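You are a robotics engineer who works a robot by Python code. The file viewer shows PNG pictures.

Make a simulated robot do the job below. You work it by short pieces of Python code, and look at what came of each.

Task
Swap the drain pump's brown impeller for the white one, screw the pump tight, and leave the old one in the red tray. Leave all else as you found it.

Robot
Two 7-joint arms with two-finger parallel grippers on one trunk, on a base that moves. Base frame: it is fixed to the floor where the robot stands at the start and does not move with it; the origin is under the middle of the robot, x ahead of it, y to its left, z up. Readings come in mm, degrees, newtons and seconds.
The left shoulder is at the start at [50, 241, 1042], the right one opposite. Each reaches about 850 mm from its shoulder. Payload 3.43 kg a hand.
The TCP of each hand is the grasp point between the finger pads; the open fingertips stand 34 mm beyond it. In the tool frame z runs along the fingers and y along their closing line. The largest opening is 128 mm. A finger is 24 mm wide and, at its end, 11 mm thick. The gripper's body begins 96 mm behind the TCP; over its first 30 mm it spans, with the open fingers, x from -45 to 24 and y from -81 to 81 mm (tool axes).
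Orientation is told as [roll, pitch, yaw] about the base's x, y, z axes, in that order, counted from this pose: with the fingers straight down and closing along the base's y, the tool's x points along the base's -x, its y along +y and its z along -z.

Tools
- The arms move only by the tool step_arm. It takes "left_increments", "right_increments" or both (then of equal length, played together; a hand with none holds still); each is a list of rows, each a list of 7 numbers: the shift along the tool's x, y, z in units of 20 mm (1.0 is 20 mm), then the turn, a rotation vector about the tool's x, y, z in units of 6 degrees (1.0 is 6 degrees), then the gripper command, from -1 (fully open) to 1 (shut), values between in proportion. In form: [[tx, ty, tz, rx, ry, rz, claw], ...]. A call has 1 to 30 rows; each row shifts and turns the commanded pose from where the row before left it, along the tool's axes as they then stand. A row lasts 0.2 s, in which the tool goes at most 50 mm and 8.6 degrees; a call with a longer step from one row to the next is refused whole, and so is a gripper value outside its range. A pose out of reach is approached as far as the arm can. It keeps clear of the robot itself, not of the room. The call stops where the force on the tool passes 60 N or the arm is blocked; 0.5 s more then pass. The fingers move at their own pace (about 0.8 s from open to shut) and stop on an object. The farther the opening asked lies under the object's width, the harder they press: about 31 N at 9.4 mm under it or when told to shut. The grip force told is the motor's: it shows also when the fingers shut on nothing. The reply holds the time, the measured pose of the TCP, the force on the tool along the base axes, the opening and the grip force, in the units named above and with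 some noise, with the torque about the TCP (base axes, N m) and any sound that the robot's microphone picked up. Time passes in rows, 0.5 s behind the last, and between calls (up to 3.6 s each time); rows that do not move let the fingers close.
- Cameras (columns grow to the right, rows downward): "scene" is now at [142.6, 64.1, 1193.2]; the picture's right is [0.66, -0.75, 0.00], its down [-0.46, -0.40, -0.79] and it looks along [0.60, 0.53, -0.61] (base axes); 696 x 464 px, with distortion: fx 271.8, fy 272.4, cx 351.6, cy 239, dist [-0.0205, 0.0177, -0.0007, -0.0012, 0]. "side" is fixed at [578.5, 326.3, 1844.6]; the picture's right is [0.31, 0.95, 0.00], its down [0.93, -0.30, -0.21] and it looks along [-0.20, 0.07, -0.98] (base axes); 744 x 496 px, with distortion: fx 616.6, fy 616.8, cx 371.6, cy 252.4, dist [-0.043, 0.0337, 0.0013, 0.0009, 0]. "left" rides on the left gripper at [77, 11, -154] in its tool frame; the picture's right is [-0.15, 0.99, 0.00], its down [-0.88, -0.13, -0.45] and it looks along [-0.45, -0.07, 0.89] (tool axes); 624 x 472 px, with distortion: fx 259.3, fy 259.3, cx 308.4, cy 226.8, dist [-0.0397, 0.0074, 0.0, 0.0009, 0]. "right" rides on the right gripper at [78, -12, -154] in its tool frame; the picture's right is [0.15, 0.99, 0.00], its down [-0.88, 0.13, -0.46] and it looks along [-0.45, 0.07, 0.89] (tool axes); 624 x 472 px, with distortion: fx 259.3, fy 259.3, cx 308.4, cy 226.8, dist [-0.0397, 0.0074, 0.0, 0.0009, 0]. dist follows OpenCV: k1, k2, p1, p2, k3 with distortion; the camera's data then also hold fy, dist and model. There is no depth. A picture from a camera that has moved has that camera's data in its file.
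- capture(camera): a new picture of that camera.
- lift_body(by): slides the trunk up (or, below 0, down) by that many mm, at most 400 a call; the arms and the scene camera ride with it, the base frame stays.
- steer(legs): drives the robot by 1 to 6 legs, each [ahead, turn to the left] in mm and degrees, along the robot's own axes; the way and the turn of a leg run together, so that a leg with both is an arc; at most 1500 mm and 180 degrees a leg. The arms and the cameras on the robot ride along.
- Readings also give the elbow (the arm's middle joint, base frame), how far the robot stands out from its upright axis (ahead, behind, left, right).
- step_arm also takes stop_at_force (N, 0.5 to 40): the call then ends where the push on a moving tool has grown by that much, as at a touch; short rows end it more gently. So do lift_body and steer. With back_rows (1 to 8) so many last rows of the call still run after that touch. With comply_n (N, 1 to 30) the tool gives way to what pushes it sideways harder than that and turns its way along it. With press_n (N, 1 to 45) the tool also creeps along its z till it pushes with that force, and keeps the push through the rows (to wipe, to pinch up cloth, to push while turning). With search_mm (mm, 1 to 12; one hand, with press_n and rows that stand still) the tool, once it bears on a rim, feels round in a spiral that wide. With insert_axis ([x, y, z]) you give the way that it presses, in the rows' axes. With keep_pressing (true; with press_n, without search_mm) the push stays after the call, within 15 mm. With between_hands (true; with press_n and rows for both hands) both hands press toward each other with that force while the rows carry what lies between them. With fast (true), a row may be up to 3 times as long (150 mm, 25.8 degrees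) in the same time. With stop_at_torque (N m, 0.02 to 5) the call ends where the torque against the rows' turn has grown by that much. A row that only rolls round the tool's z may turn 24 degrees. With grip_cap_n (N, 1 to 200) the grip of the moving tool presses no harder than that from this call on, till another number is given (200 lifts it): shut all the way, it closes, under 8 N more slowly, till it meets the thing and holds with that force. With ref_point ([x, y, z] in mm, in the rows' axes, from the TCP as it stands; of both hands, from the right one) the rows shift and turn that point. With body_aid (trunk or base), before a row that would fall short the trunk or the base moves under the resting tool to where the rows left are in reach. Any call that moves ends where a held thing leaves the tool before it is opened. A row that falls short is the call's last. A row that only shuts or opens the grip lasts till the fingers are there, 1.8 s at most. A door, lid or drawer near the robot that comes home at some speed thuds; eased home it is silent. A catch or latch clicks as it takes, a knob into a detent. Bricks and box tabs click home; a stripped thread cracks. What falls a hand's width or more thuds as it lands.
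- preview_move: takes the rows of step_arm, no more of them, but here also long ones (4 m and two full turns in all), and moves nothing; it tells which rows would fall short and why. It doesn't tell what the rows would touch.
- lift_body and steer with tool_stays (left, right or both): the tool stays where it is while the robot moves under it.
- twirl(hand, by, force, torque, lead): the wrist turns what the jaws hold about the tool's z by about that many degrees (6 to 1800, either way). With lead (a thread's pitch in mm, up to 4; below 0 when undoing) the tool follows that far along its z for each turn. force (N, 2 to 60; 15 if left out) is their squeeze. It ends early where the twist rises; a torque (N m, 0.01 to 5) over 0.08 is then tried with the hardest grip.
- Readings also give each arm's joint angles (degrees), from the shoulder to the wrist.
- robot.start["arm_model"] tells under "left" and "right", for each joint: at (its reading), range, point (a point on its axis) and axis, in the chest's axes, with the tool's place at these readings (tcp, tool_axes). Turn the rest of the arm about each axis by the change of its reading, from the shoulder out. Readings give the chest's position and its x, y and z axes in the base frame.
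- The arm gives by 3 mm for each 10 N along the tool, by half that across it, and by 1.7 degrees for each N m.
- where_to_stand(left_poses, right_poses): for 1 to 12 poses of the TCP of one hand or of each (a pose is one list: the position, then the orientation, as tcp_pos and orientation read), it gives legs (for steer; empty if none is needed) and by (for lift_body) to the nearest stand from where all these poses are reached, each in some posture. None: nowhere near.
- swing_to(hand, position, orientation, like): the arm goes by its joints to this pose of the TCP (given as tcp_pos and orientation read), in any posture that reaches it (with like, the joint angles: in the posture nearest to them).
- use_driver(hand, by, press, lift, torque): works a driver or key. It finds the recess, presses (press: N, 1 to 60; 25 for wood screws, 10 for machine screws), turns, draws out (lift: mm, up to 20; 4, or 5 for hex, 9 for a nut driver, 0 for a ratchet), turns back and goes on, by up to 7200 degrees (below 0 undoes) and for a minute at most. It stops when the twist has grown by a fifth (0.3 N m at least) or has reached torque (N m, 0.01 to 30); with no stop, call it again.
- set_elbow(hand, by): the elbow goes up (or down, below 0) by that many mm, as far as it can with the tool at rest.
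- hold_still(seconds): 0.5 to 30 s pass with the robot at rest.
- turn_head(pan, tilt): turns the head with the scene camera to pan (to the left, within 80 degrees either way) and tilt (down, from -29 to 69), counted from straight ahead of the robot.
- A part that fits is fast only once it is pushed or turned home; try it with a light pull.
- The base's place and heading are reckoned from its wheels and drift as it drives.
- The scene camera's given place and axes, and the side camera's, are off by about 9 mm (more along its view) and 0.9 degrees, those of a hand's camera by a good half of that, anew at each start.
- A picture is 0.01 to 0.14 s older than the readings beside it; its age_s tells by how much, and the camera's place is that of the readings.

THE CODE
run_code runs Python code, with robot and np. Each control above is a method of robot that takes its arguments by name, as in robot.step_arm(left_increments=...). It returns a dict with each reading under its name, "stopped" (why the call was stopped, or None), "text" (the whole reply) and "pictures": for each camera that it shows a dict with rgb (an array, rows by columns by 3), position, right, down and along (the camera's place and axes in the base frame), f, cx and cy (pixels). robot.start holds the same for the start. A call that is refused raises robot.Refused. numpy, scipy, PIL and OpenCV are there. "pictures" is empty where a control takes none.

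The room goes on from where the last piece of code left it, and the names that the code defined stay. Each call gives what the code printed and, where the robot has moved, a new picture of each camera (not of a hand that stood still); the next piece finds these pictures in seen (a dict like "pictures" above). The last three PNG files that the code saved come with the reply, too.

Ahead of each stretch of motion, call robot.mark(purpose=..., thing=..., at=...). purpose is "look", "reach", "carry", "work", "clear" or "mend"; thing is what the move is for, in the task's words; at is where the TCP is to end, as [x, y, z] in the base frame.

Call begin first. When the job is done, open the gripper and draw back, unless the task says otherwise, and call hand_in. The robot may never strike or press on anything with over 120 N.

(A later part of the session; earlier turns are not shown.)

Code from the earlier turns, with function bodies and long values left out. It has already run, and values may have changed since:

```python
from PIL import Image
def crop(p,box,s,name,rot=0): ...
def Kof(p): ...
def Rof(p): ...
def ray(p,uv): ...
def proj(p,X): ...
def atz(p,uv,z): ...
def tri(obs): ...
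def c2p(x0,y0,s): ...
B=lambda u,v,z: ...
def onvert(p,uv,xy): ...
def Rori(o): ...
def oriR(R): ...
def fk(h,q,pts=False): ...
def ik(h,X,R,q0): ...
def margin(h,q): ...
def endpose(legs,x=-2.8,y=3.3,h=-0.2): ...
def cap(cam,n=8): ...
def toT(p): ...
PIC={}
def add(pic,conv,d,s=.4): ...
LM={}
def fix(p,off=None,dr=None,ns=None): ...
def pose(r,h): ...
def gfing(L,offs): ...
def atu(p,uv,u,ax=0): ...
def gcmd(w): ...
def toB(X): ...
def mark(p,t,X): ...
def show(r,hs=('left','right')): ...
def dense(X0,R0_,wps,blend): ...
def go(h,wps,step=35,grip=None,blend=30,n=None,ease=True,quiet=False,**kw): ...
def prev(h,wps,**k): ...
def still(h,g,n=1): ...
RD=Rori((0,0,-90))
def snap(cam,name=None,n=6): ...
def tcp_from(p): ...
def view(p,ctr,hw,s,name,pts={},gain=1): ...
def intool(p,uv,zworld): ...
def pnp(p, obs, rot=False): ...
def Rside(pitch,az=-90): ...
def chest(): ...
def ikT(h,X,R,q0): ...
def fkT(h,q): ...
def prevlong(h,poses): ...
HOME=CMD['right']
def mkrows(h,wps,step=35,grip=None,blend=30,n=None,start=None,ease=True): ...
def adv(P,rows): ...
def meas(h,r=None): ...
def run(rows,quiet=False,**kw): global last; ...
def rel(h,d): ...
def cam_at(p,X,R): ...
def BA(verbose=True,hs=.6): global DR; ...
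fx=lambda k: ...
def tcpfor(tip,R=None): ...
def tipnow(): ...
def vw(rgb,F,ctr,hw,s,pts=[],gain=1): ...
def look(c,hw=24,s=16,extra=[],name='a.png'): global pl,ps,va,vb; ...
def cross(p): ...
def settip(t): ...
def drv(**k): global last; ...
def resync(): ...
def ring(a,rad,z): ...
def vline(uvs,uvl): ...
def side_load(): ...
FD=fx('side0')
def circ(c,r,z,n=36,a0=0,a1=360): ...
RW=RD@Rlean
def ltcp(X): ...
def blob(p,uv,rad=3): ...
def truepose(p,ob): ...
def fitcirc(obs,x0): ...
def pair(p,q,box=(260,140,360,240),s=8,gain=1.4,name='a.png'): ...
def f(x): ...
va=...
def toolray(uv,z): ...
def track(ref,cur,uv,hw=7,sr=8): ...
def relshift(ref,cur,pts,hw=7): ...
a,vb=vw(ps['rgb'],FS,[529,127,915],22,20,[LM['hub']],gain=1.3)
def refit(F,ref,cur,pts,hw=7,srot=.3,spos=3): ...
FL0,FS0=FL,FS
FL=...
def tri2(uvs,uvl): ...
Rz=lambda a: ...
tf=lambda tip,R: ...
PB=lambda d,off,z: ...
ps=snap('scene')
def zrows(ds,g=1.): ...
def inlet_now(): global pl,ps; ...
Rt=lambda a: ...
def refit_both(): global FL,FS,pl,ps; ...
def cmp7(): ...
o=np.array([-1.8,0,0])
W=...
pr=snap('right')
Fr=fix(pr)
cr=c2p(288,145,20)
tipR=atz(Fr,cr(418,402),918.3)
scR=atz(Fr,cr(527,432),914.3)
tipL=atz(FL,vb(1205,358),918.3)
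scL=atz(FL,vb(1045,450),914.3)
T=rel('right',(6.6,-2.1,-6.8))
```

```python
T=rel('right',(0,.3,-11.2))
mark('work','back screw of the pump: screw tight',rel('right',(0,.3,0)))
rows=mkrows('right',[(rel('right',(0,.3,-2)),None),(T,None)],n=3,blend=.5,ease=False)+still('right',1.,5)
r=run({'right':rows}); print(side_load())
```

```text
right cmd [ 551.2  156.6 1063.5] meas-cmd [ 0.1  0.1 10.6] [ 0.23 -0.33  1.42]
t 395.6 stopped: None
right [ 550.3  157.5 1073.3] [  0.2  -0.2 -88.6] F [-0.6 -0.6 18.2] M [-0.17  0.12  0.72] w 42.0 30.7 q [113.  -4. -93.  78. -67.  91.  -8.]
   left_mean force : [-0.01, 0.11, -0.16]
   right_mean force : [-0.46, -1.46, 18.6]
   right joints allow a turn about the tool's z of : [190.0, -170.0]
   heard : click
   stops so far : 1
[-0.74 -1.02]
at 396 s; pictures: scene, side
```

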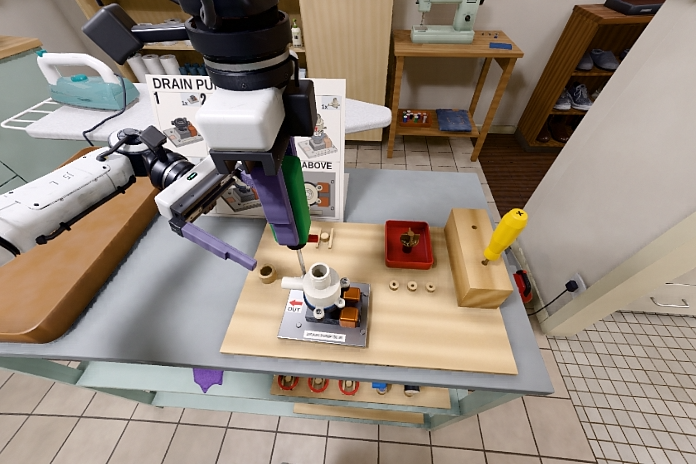

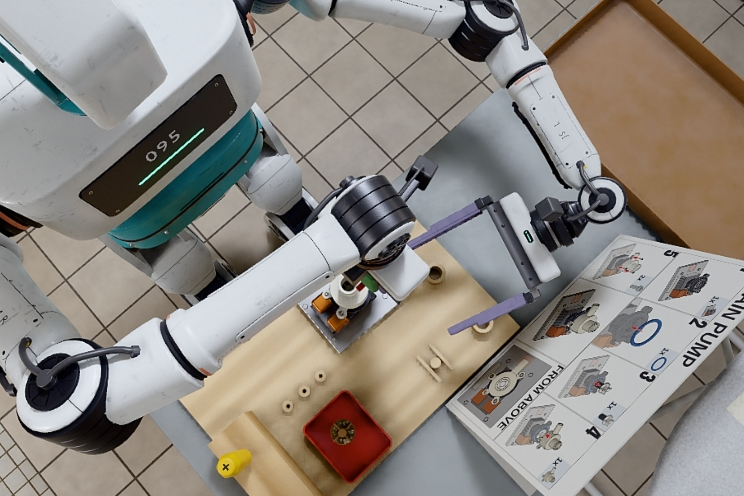

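```python
ps=snap('scene'); sh={}
for k in('inlet','pin','sF','plFL','plFR','h2','blkFL'):
    uv=proj(FS0,LM[k]); d_,mx=track(PIC['scene8'],ps,uv,6); sh[k]=(atz(FS0,uv+d_,LM[k][2])-LM[k]); print(k,d_,round(mx,2),sh[k].round(1))
T=np.array([488.5,126.2,1081.5])+sh['sF']-sh['blkFL']; o=np.array([-1.8+3.5,-1.5,0]); print(T)
assert np.linalg.norm(T[:2]-[491.5,126])<3
S=(rel('right',(0,0,22)),RW)
rows=mkrows('right',[S],n=2,ease=False)
W=[(S[0]+[0,2,22],RW),(tcpfor(ring(85,47,957))+o,RW),(tcpfor(ring(120,49,958))+o,RW),(tcpfor(ring(160,46,948))+o,RW),(T+[0,0,12],RW),(T,RW)]
at,Lt=dense(S[0],S[1],W,10); w=np.array([.85,1,1,1,1,1,1,.75,.35]); X,R=S
for t in np.cumsum(w)/w.sum()*Lt:
    X1,R1=at(t); rows.append([float(x) for x in np.r_[R.T@(X1-X)/20,0,0,0,1.]]); X=X1
mark('reach','front screw of the pump, with the driver',T)
r=run({'right':rows})
look(LM['sF']+sh['sF'],16,24); pr=snap('right'); view(pr,(308,165),20,20,'c.png')
```

```text
inlet [ 1.62 -2.75] 0.94 [ 4.8 -1.6  0. ]
pin [ 0.88 -1.88] 0.98 [ 3.2 -1.   0. ]
sF [ 0.75 -2.75] 0.88 [ 4.4 -0.5  0. ]
plFL [ 1.25 -4.25] 0.9 [ 7.2 -0.4  0. ]
plFR [-0.12 -1.88] 0.94 [3.  0.3 0. ]
h2 [ 0.12 -0.38] 0.94 [ 0.8 -0.3  0. ]
blkFL [-0.12 -0.75] 1.0 [ 1.4 -0.1  0. ]
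[ 491.51  125.81 1081.5 ]
right cmd [ 491.5  125.8 1081.5] meas-cmd [ 1.8 -1.2  0.6] [ 0.15 -0.37  0.08]
t 398.2 stopped: None
right [ 493.9  124.8 1081.6] [  0.3  -0.2 -89.9] F [-0.3  0.1 -2.5] M [-0.05  0.02 -0.02] w 42.0 31.3 q [115.   3. -90.  96. -65.  90.   4.]
   right joints allow a turn about the tool's z of : [210.0, -180.0]
   stops so far : 1
c.png c2p (288, 145, 20)
at 398 s; pictures: scene, right, side, a.png, c.png
```

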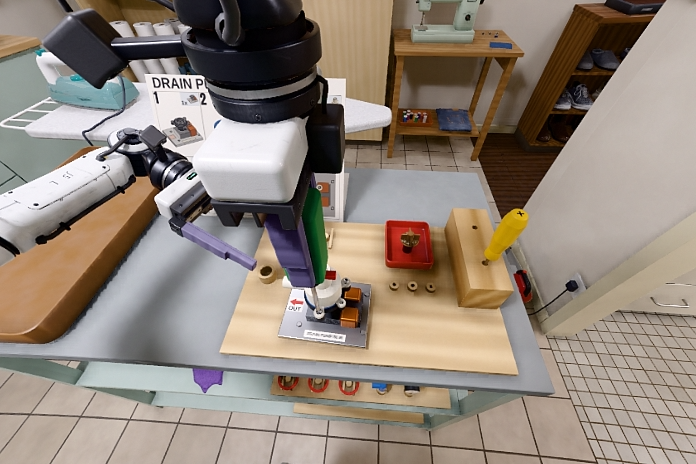

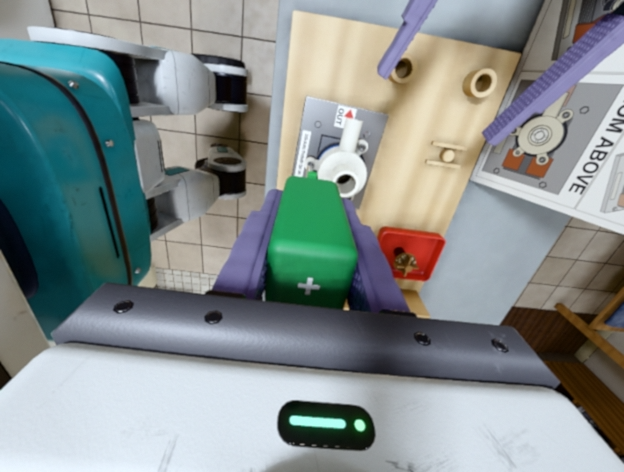

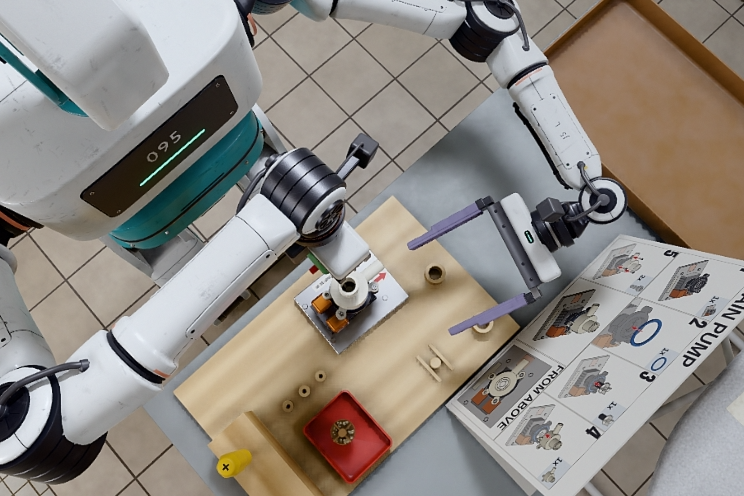

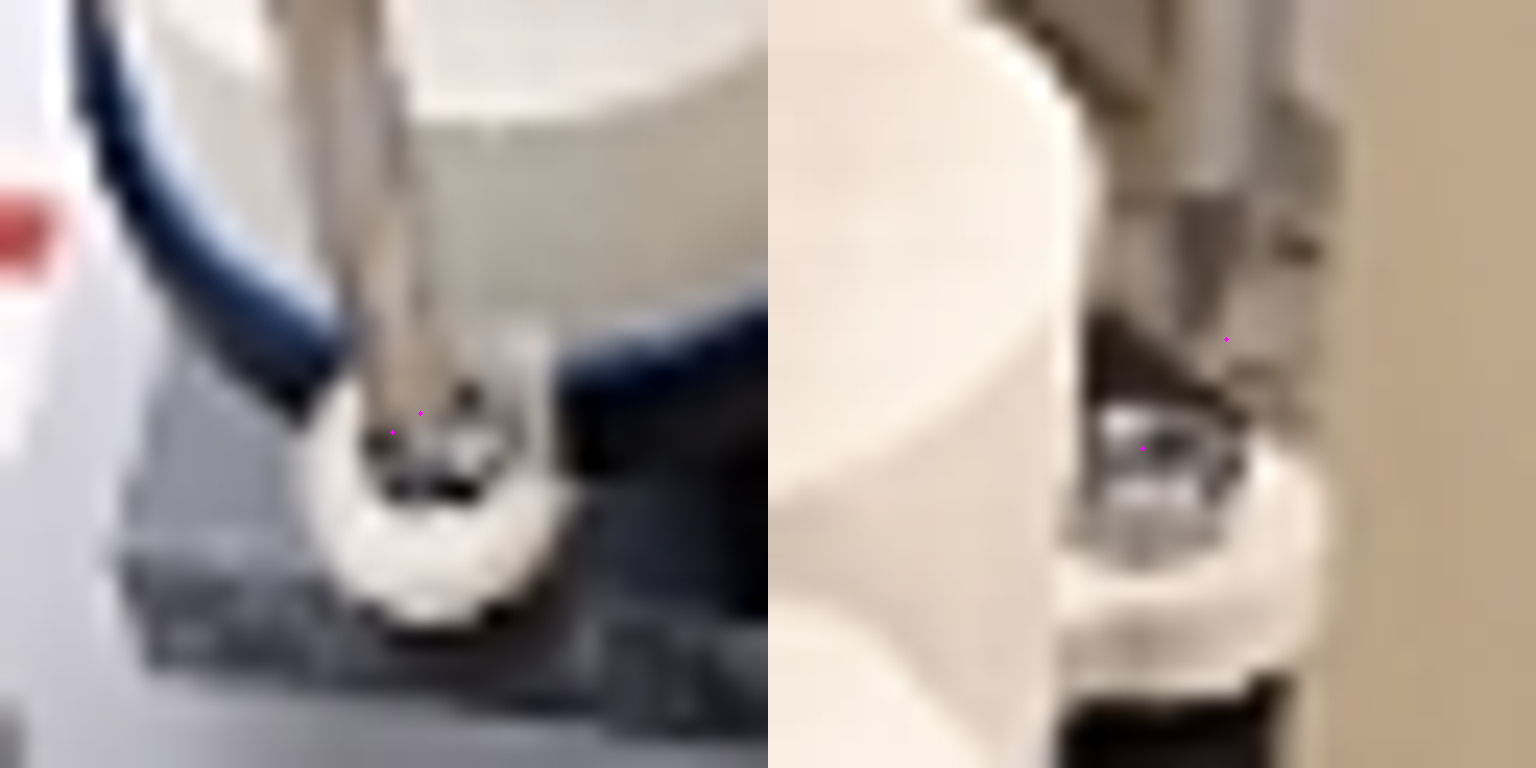

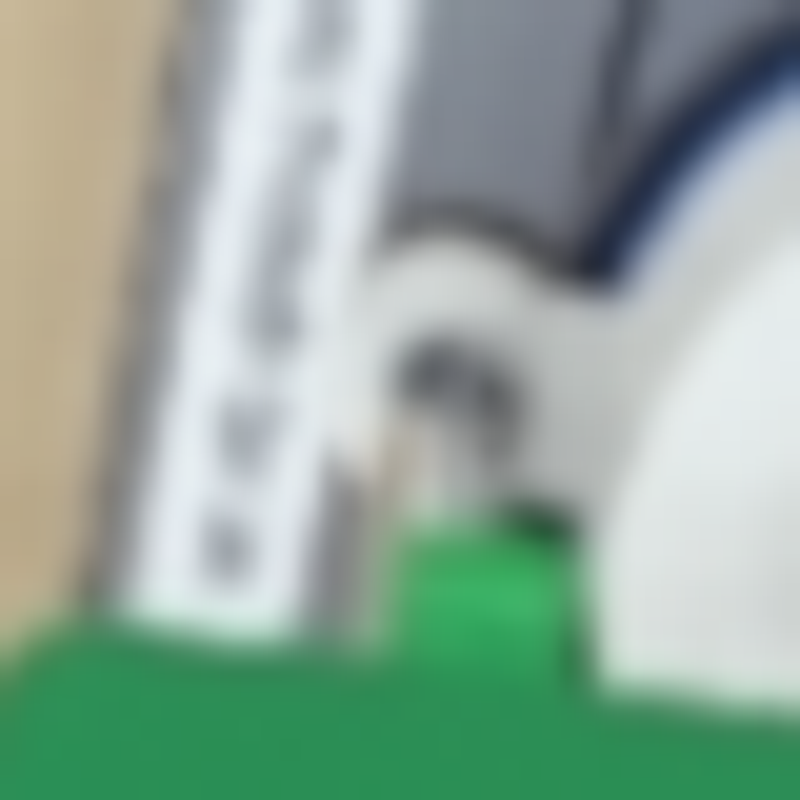

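```python
a=vline(va(415,420),vb(1193,345)); b=vline(va(436,437),vb(1156,446)); print(a,b,b-a)
Fr=fix(pr); print(atz(Fr,cr(455,402),914.3)-atz(Fr,cr(418,402),918.8))
d=b-a; assert np.linalg.norm(d)<3.2
T=rel('right',(d[0],d[1],-7.0))
mark('reach','front screw of the pump, with the driver',T)
r=go('right',[(rel('right',(d[0],d[1],-1.5)),None),(T,None)],n=3,blend=1,ease=False)
print(side_load())
look(LM['sF']+sh['sF'],16,24)
```

```text
[492.8  126.37] [493.91 125.68] [ 1.11 -0.69]
[ 2.46 -0.78 -4.5 ]
right cmd [ 492.6  125.1 1074.5] meas-cmd [2.  0.2 0.2] [ 0.25 -0.52  0.08]
t 399.1 stopped: None
right [ 494.8  125.2 1074.8] [  0.4  -0.2 -90. ] F [ 0.5 -0.2 -1. ] M [ 0.12 -0.13 -0.03] w 42.0 31.4 q [115.   3. -90.  96. -66.  89.   4.]
   right joints allow a turn about the tool's z of : [210.0, -180.0]
   stops so far : 1
[0.8  0.72]
at 399 s; pictures: scene, right, side, a.png
```

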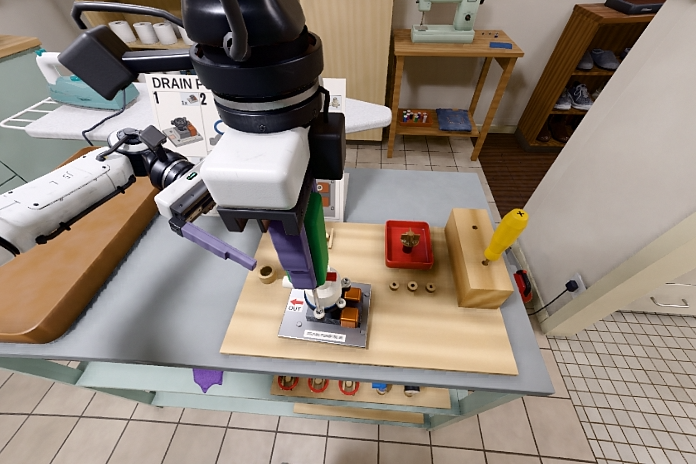

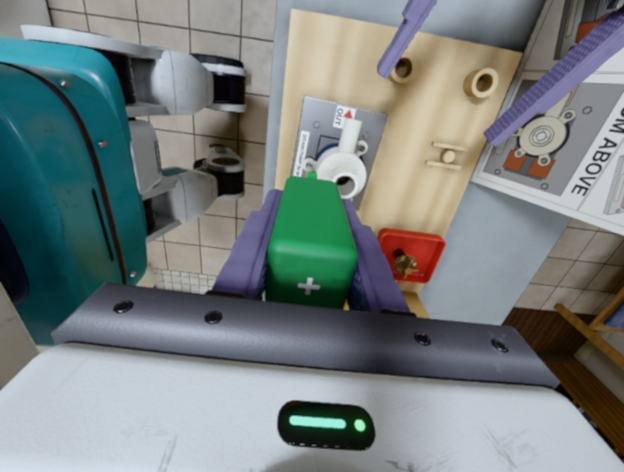

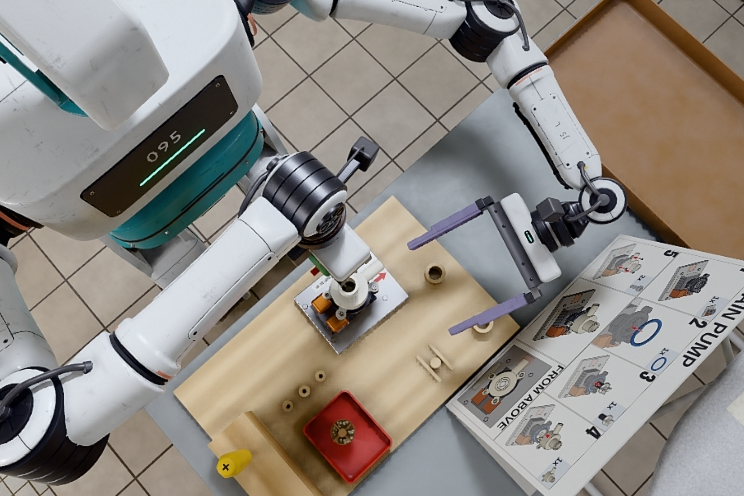

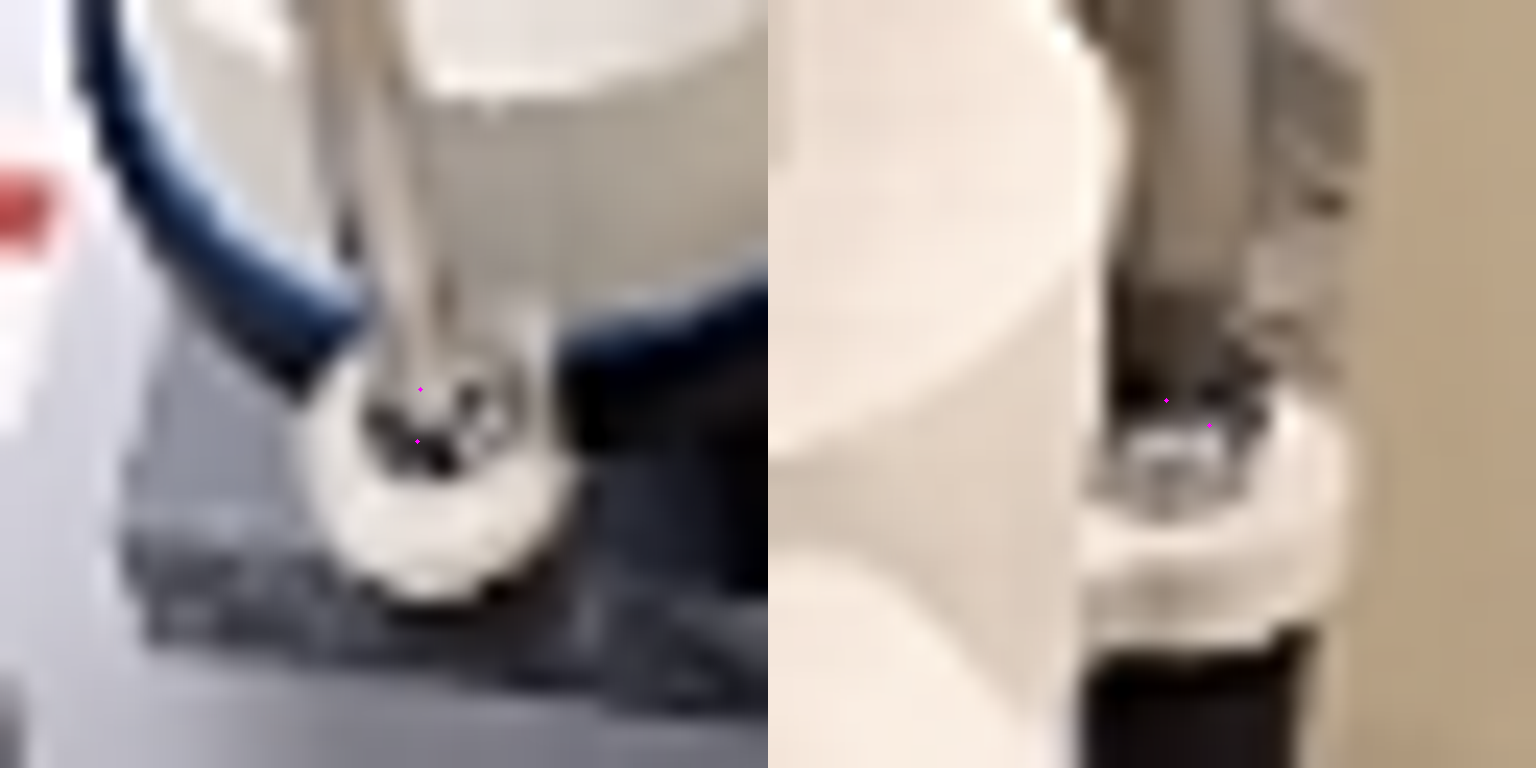

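```python
T=rel('right',(.4,.2,-10.5))
mark('work','front screw of the pump: screw tight',rel('right',(.4,.2,0)))
rows=mkrows('right',[(T,None)],n=2,ease=False)+still('right',1.,5)
r=run({'right':rows}); print(side_load())
# plan the way back to the block (no motion)
print(HOME, oriR(RD), oriR(RW))
for k in('right2','right3'):
    X,R=tcp_from(PIC[k]); print(k,X.round(1),oriR(R).round(1))
pd=snap('side'); view(pd,proj(FD,LM['gh']),(60,50),8,'a.png') if proj(FD,LM['gh'])[1]<490 else print('hole not in side view',proj(FD,LM['gh']))
ps=snap('scene'); pl=snap('left')
Image.fromarray(np.hstack([vw(ps['rgb'],FS0,LM['gh'],16,20,[LM['gh']])[0],vw(pl['rgb'],FL0,LM['gh'],16,20,[LM['gh']])[0]])).save('b.png')
```

```text
right cmd [ 493.   125.3 1064. ] meas-cmd [ 1.5 -0.3  9.7] [ 0.25 -0.73  1.3 ]
t 400.5 stopped: None
right [ 493.7  124.8 1073.9] [  0.7  -0.1 -88.7] F [-0.2 -0.5 19.7] M [-0.16  0.02  0.61] w 42.0 31.7 q [114.   3. -90.  96. -66.  89.   3.]
   left_mean force : [0.05, -0.05, -0.2]
   right_mean force : [0.26, -1.4, 19.56]
   right joints allow a turn about the tool's z of : [210.0, -180.0]
   heard : click
   stops so far : 1
[-0.1  -0.97]
(array([ 696. , -152.2,  996.8]), array([[-0.,  1.,  0.],
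       [ 1.,  0.,  0.],
       [ 0.,  0., -1.]])) [  0.   0. -90.] [ -0.07  -0.33 -90.  ]
right2 [ 698.3 -153.7 1108.2] [ -0.1   0.1 -89.9]
right3 [ 695.9 -152.7  996.7] [  0.1   0.1 -89.9]
hole not in side view [285.64 500.64]
at 401 s; pictures: scene, side, b.png
```

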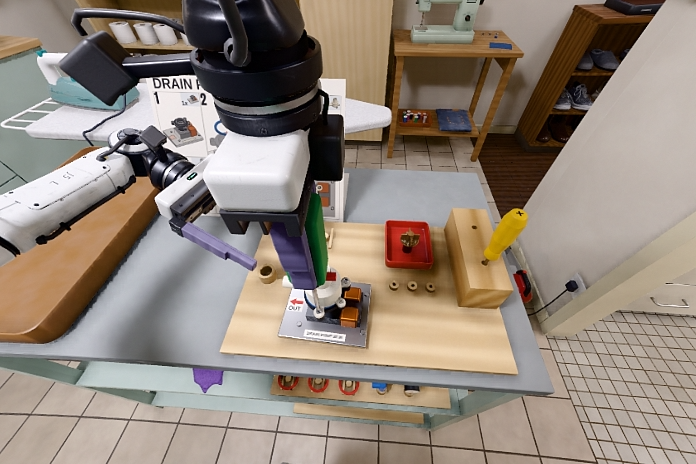

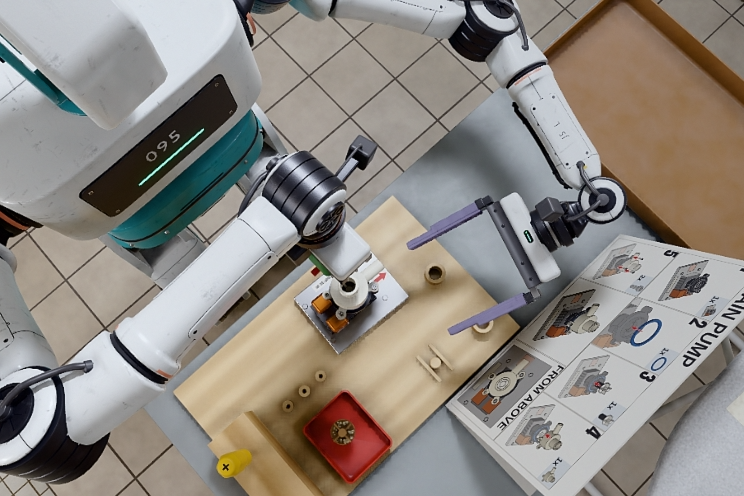

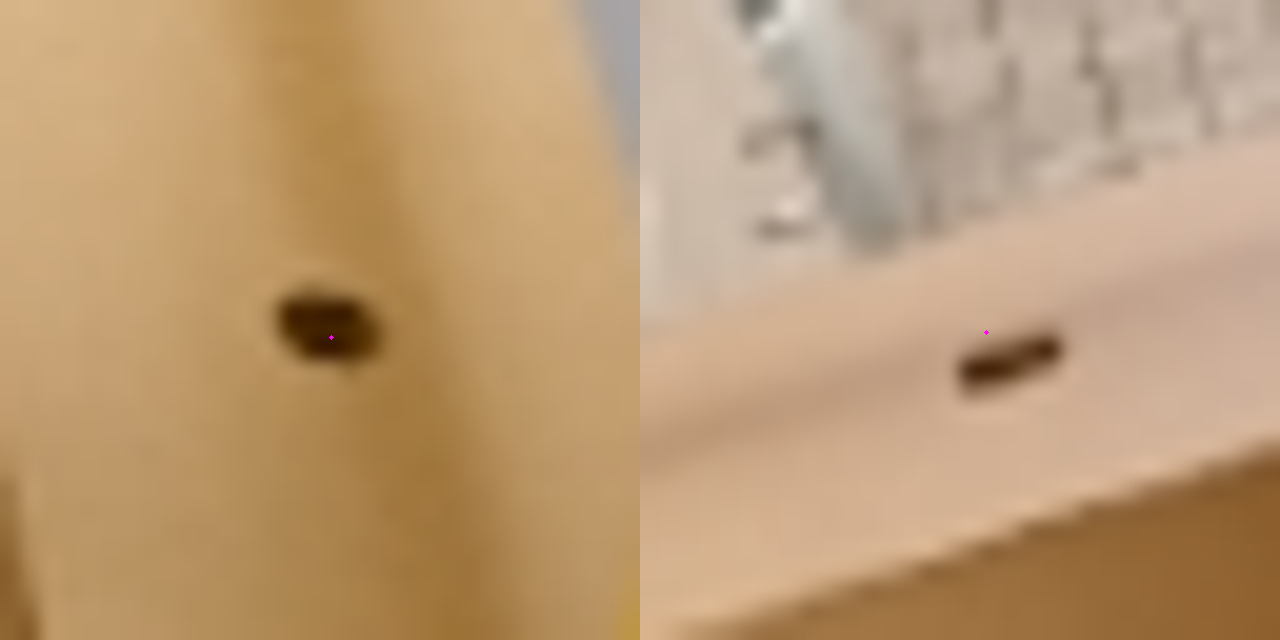

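```python
T=np.array([695.2,-152.8,1070.])
S=(rel('right',(0,0,24)),RW)
rows=mkrows('right',[S],n=2,ease=False)
W=[(S[0]+[-1,-4,18],RW),((490,80,1120),RW),((545,25,1128),RW),((685,-105,1112),RW),(T+[0,0,22],RW),(T,RW)]
at,Lt=dense(S[0],S[1],W,25); w=np.array([.45,.7,1,1,1,1,1,1,1,.9,.6,.3]); X,R=S
for t in np.cumsum(w)/w.sum()*Lt:
    X1,R1=at(t); rows.append([float(x) for x in np.r_[R.T@(X1-X)/20,0,0,0,1.]]); X=X1; print(X.round())
print(robot.preview_move(right_increments=rows)['text'])
mark('carry','green driver, back to its hole in the block',T)
r=run({'right':rows})
FL=refit(FL0,PIC['left7'],snap('left'),[LM[k] for k in('h1','h2','h3','blkFL','blkBL','peg','yh')])
FS=refit(FS0,PIC['scene8'],snap('scene'),[LM[k] for k in('h1','h2','h3','blkFL','blkFR','yh','bdFR')])
look(LM['gh'],14,26); pr=snap('right'); view(pr,(308,165),20,20,'c.png'); cmp7()
```

```text
[ 492.  120. 1104.]
[ 491.   94. 1115.]
[ 508.   62. 1123.]
[ 537.   33. 1126.]
[ 566.    5. 1126.]
[ 596.  -23. 1122.]
[ 626.  -50. 1119.]
[ 656.  -78. 1115.]
[ 682. -107. 1110.]
[ 692. -139. 1098.]
[ 695. -153. 1082.]
[ 695. -153. 1070.]
every row is in reach
right cmd [ 695.2 -152.8 1070. ] meas-cmd [ 1.  -0.5  0.3] [ 0.17 -0.33  0.04]
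t 403.8 stopped: None
right [ 696.5 -152.7 1070.1] [  0.2  -0.2 -90. ] F [ 0.2  0.1 -3. ] M [-0.03  0.01  0.  ] w 42.0 30.5 q [107.  36. -94.  78. -78.  99. -46.]
   right joints allow a turn about the tool's z of : [220.0, -120.0]
   stops so far : 1
   [594.   2. 838.] [1.12 0.88] 0.96
   [594. -33. 838.] [1.25 0.88] 0.97
   [594. -68. 838.] [1.38 0.88] 0.97
   [ 560. -116.  899.] [1.5 1. ] 0.97
   [ 750. -117.  899.] [2.5 1.5] 0.64
   [705. 152. 840.] [1.38 0.75] 0.97
   [ 612. -151.  899.] [1.38 1.  ] 0.94
[ 0.48 -0.3   0.95 -0.12  0.    0.17] 0.1326521205464246
   [594.   2. 838.] [ 0.   -0.38] 0.91
   [594. -33. 838.] [ 0.12 -0.38] 0.95
   [594. -68. 838.] [ 0.25 -0.38] 0.97
   [ 560. -116.  899.] [ 0.12 -0.38] 1.0
   [ 560. -185.  899.] [ 0.38 -0.25] 0.99
   [ 612. -151.  899.] [ 0.38 -0.5 ] 0.99
   [ 450. -191.  829.] [ 0.38 -0.12] 0.99
[ 0.45 -1.13 -0.96  0.09  0.07  0.08] 0.0993361587654249
c.png c2p (288, 145, 20)
at 404 s; pictures: scene, right, side, a.png, c.png, b.png
```

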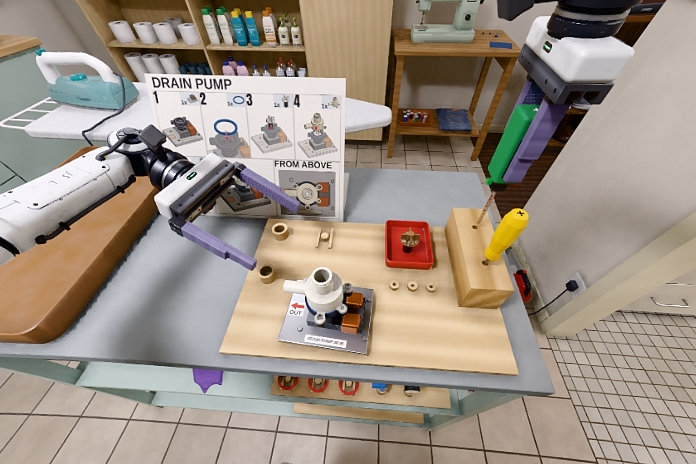

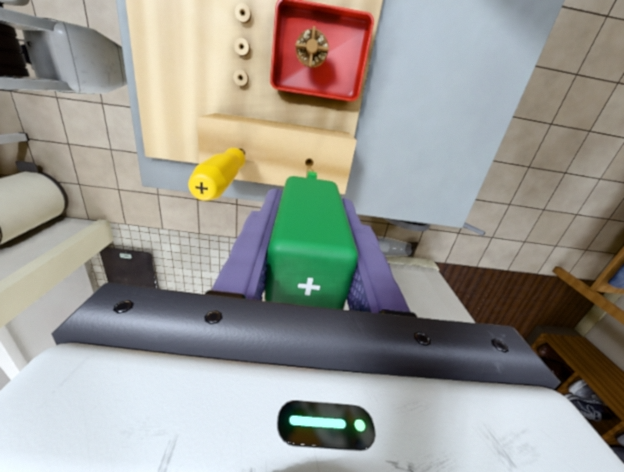

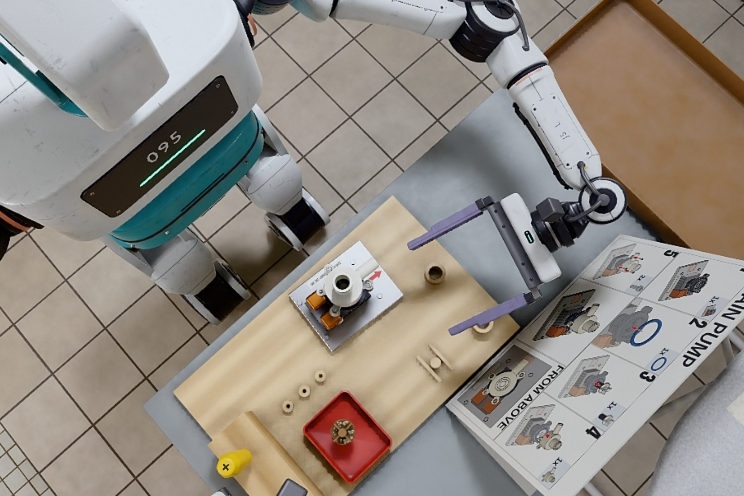

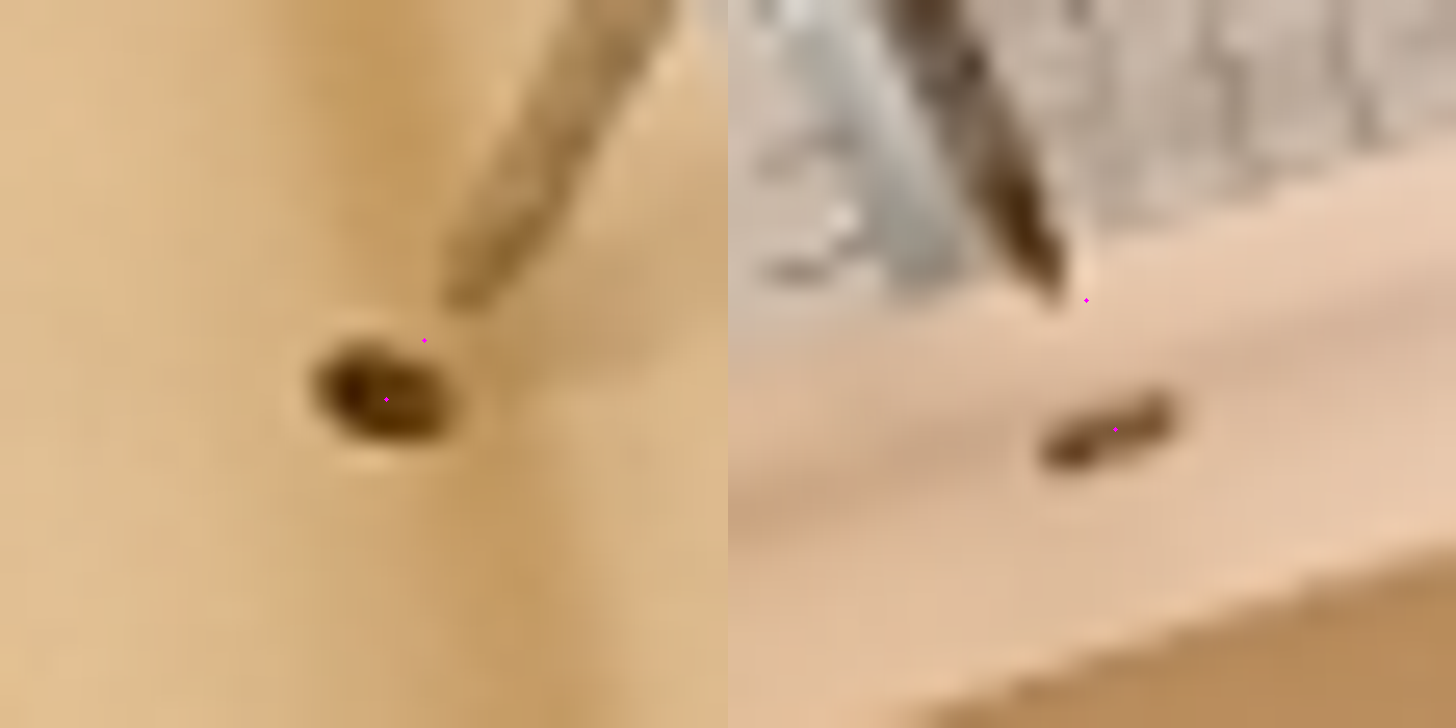

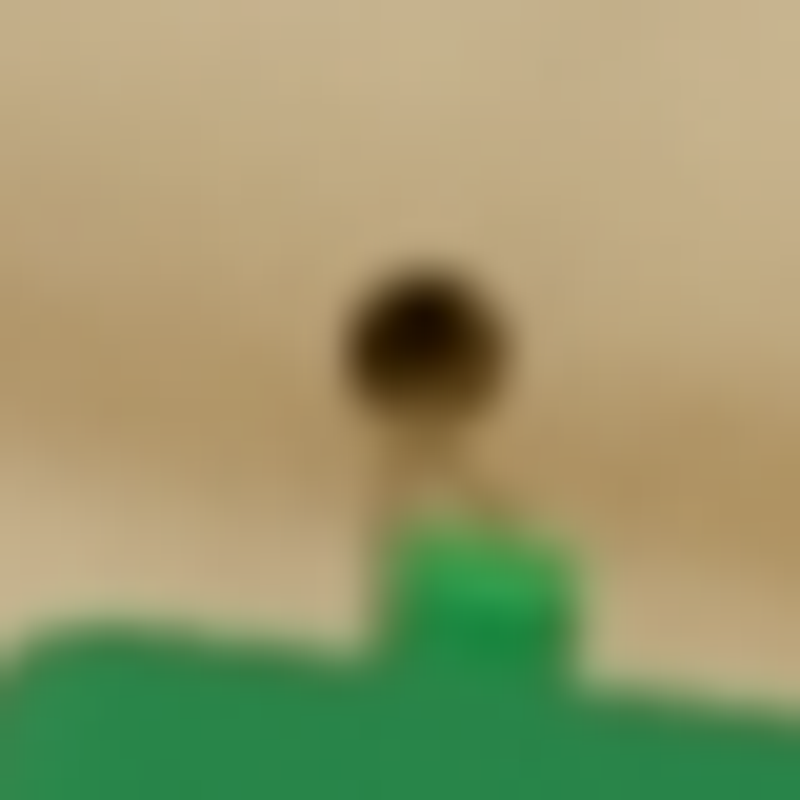

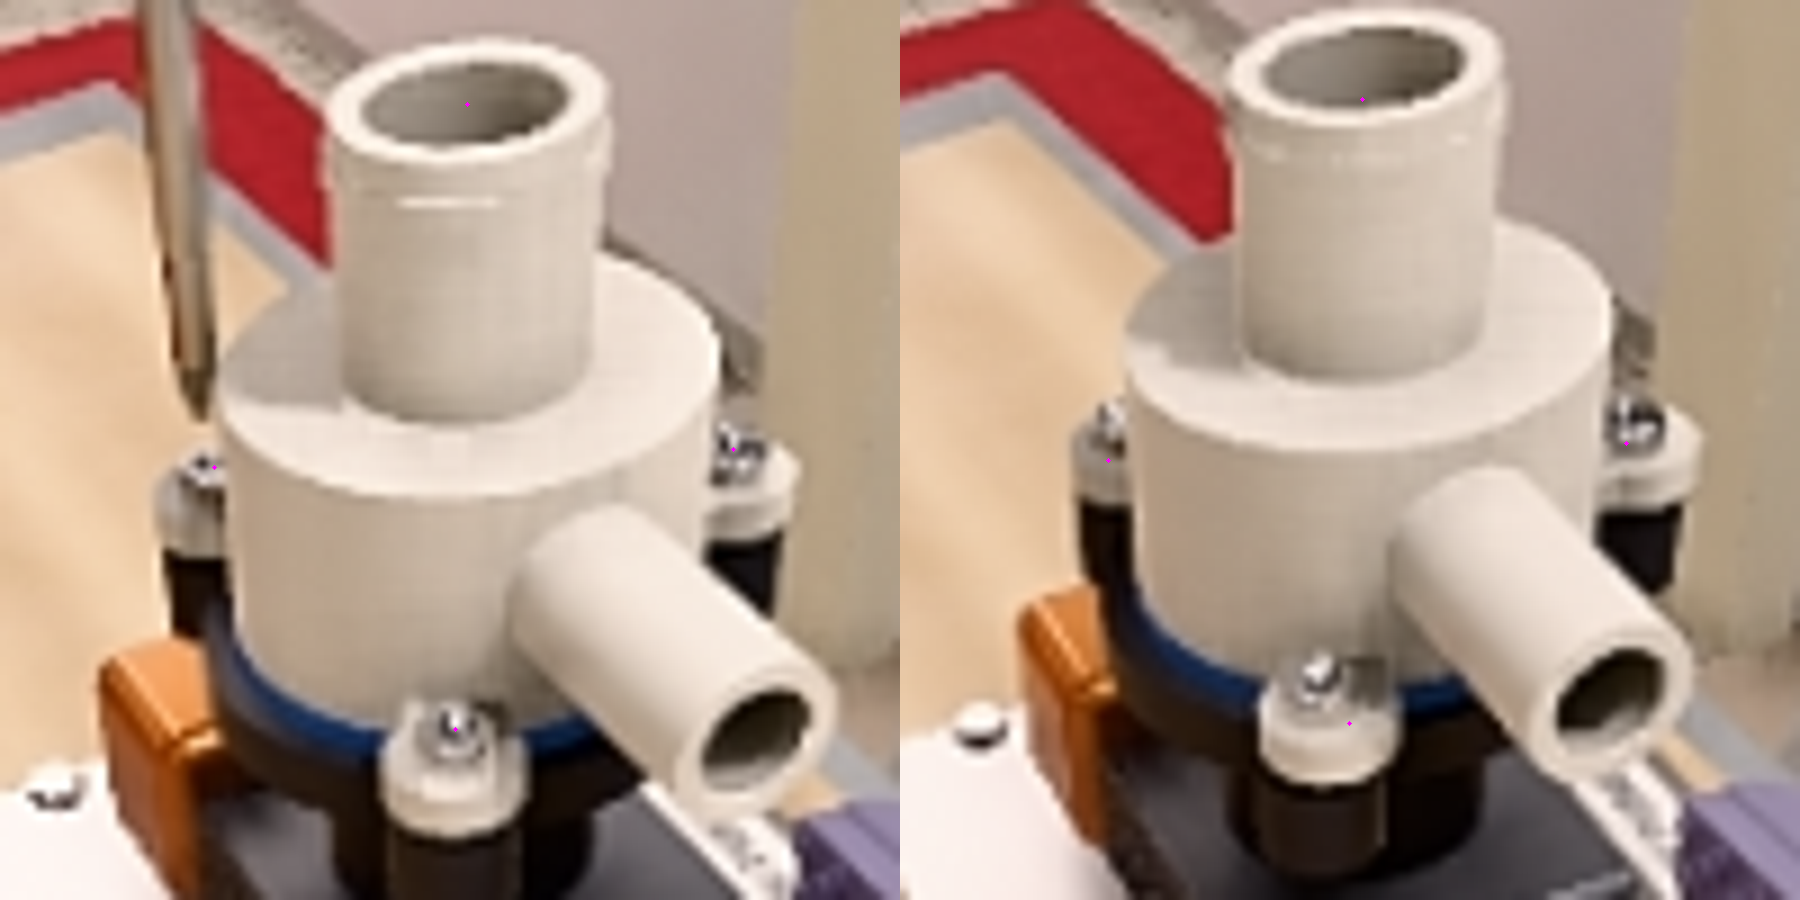

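```python
print(tri2(va(455,318),vb(1057,306)),tri2(va(383,395),vb(1108,433)))
mark('carry','green driver, back to its hole in the block',(694.6,-152.1,997))
r=go('right',[(rel('right',(-.6,.7,-7)),None),(rel('right',(-.6,.7,-66)),None)],n=7,blend=2); print(side_load())
if abs(r['right_force'][2]+3)<3:
    r=go('right',[(rel('right',(0,0,-10)),None)],n=4,ease=False,stop_at_force=2.5); print(side_load())
pr=snap('right'); print(cross(pr))
Image.fromarray(np.hstack([PIC['right3']['rgb'],pr['rgb']])).save('a.png')
```

```text
[ 698.01 -153.8   907.27] [ 697.97 -151.34  899.06]
right cmd [ 694.6 -152.1 1004. ] meas-cmd [ 1.2 -0.2  1.2] [ 0.51 -0.28 -0.02]
t 406.1 stopped: None
right [ 695.4 -151.3 1005.6] [  0.2   0.1 -90. ] F [-0.   1.3 -4.3] M [ 0.17  0.05 -0.02] w 42.0 30.6 q [102.  38. -97.  82. -81.  91. -45.]
   right joints allow a turn about the tool's z of : [220.0, -120.0]
   stops so far : 1
[-0.34  1.04]
t 407.7 stopped: stopped in row 4 (right hand): the force on the tool changed by as much as was asked; the commanded pose now lies on the row's line, as far along as the tool got
right [ 696.6 -152.5  997.6] [  0.2   0.5 -89.8] F [-0.9  2.4 -3.9] M [0.18 0.02 0.  ] w 42.0 30.5 q [101.  38. -97.  82. -81.  90. -45.]
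   right joints allow a turn about the tool's z of : [220.0, -120.0]
   stops so far : 1
   stopped in row 4 (right hand) : the force on the tool changed by as much as was asked; the commanded pose now lies on the row's line, as far along as the tool got
[-0.09  1.13]
[308.44 285.55 171.51 310.68 176.6 ]
at 408 s; pictures: scene, right, side, a.png
```

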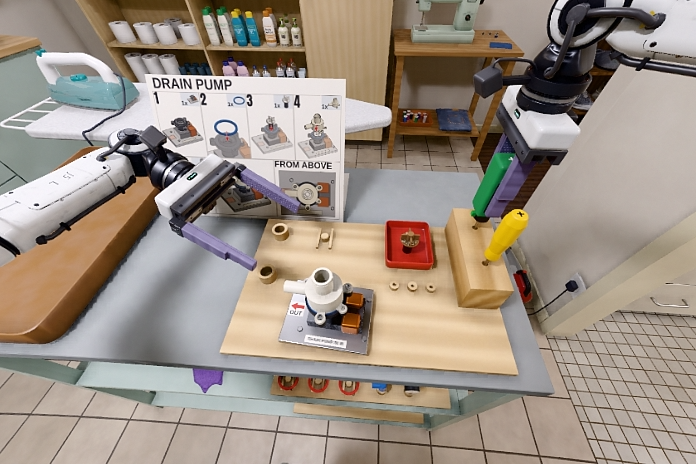

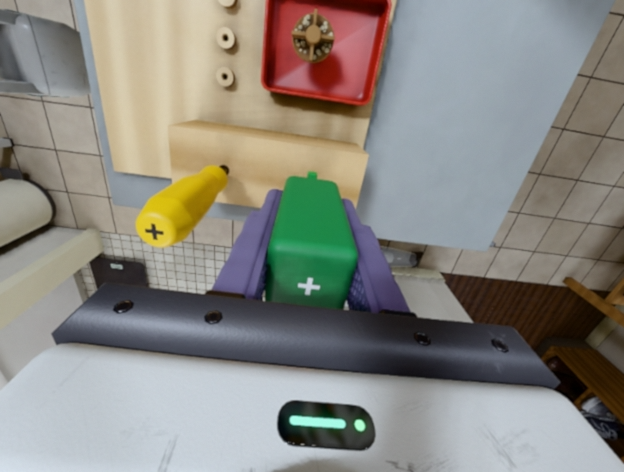

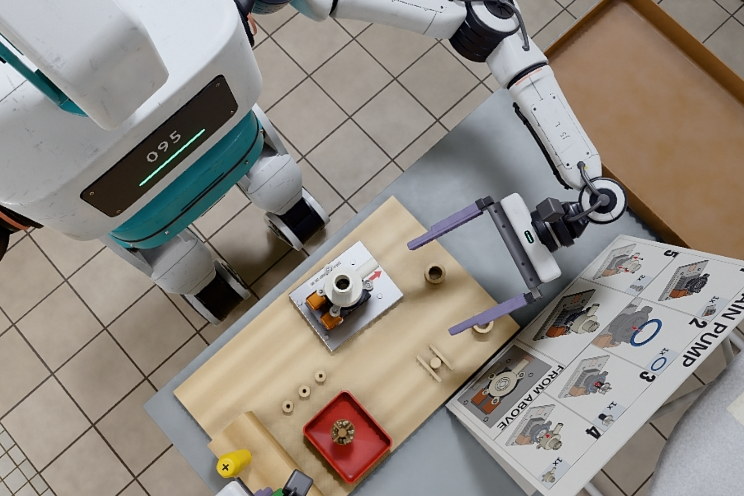

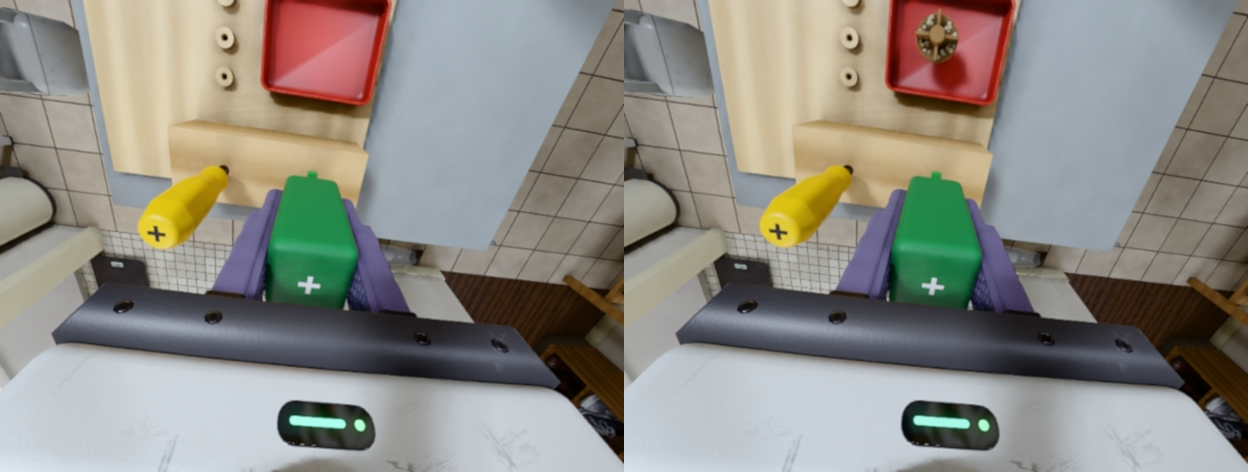

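```python
T=rel('right',(-40,-15,175))
mark('clear','green driver',T)
r=run({'right':still('right',gcmd(68),1)},quiet=True)
Rr=mkrows('right',[(rel('right',(0,0,125)),None),(T,None)],n=8,blend=20,grip=gcmd(68))
for q in Rr[5:]: q[6]=-1.
L=mkrows('left',[(rel('left',(-50,65,80)),None)],n=8,grip=-1.)
print(robot.preview_move(left_increments=L,right_increments=Rr)['text'])
r=run({'left':L,'right':Rr})
ps=snap('scene'); pd=snap('side'); pl=snap('left')
Image.fromarray(np.vstack([np.array(Image.fromarray(p_['rgb']).crop((210,140,560,390)).resize((1050,750),Image.LANCZOS)) for p_ in(PIC['scene1'],ps)])).save('a.png')
Image.fromarray(np.hstack([np.array(Image.fromarray(p_['rgb']).crop((170,190,520,496)).resize((875,765),Image.LANCZOS)) for p_ in(PIC['side0'],pd)])).save('b.png')
view(pl,[526,120,915],45,12,'c.png')
for k in('inlet','plFL','plFR','plBR'):
    uv=proj(FS0,LM[k]); d_,mx=track(PIC['scene8'],ps,uv,6,12); print(k,round(mx,2),(atz(FS0,uv+d_,LM[k][2])-LM[k]).round(1))
```

```text
right cmd [ 696.5 -153.   997.6] meas-cmd [ 0.   0.6 -1.2] [-0.76 -0.05 -0.15]
every row is in reach
left cmd [ 575.  307. 1037.] meas-cmd [0.1 0.3 1.4] [-0.11 -0.04  0.14]
right cmd [ 656.5 -168.  1172.6] meas-cmd [-1.9  3.  -0.9] [-0.59  0.02 -0.1 ]
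t 411.2 stopped: None
left [ 574.9  306.7 1038.1] [-0.3 68.2 71.7] F [ 0.5 -0.   0.5] M [0.03 0.01 0.01] w 128.0 0.0 q [ 60.  60. -55.  79. -37.  97. -88.]
right [ 654.1 -164.7 1172.3] [  0.2  -0.1 -90. ] F [ 0.3 -0.1  0.1] M [ 0.02  0.   -0.02] w 127.8 0.1 q [123.  38. -99.  79. -66. 106. -46.]
   left joints allow a turn about the tool's z of : [90.0, -280.0]
   right joints allow a turn about the tool's z of : [230.0, -130.0]
   stops so far : 1
c.png c2p (261, 137, 12)
inlet 0.91 [-3.5 -6.3  0. ]
plFL 0.91 [ 2.1 -3.1  0. ]
plFR 0.88 [-9.2 -2.2  0. ]
plBR 0.78 [ -8.5 -10.    0. ]
at 411 s; pictures: scene, right, left, side, a.png, b.png, c.png
```

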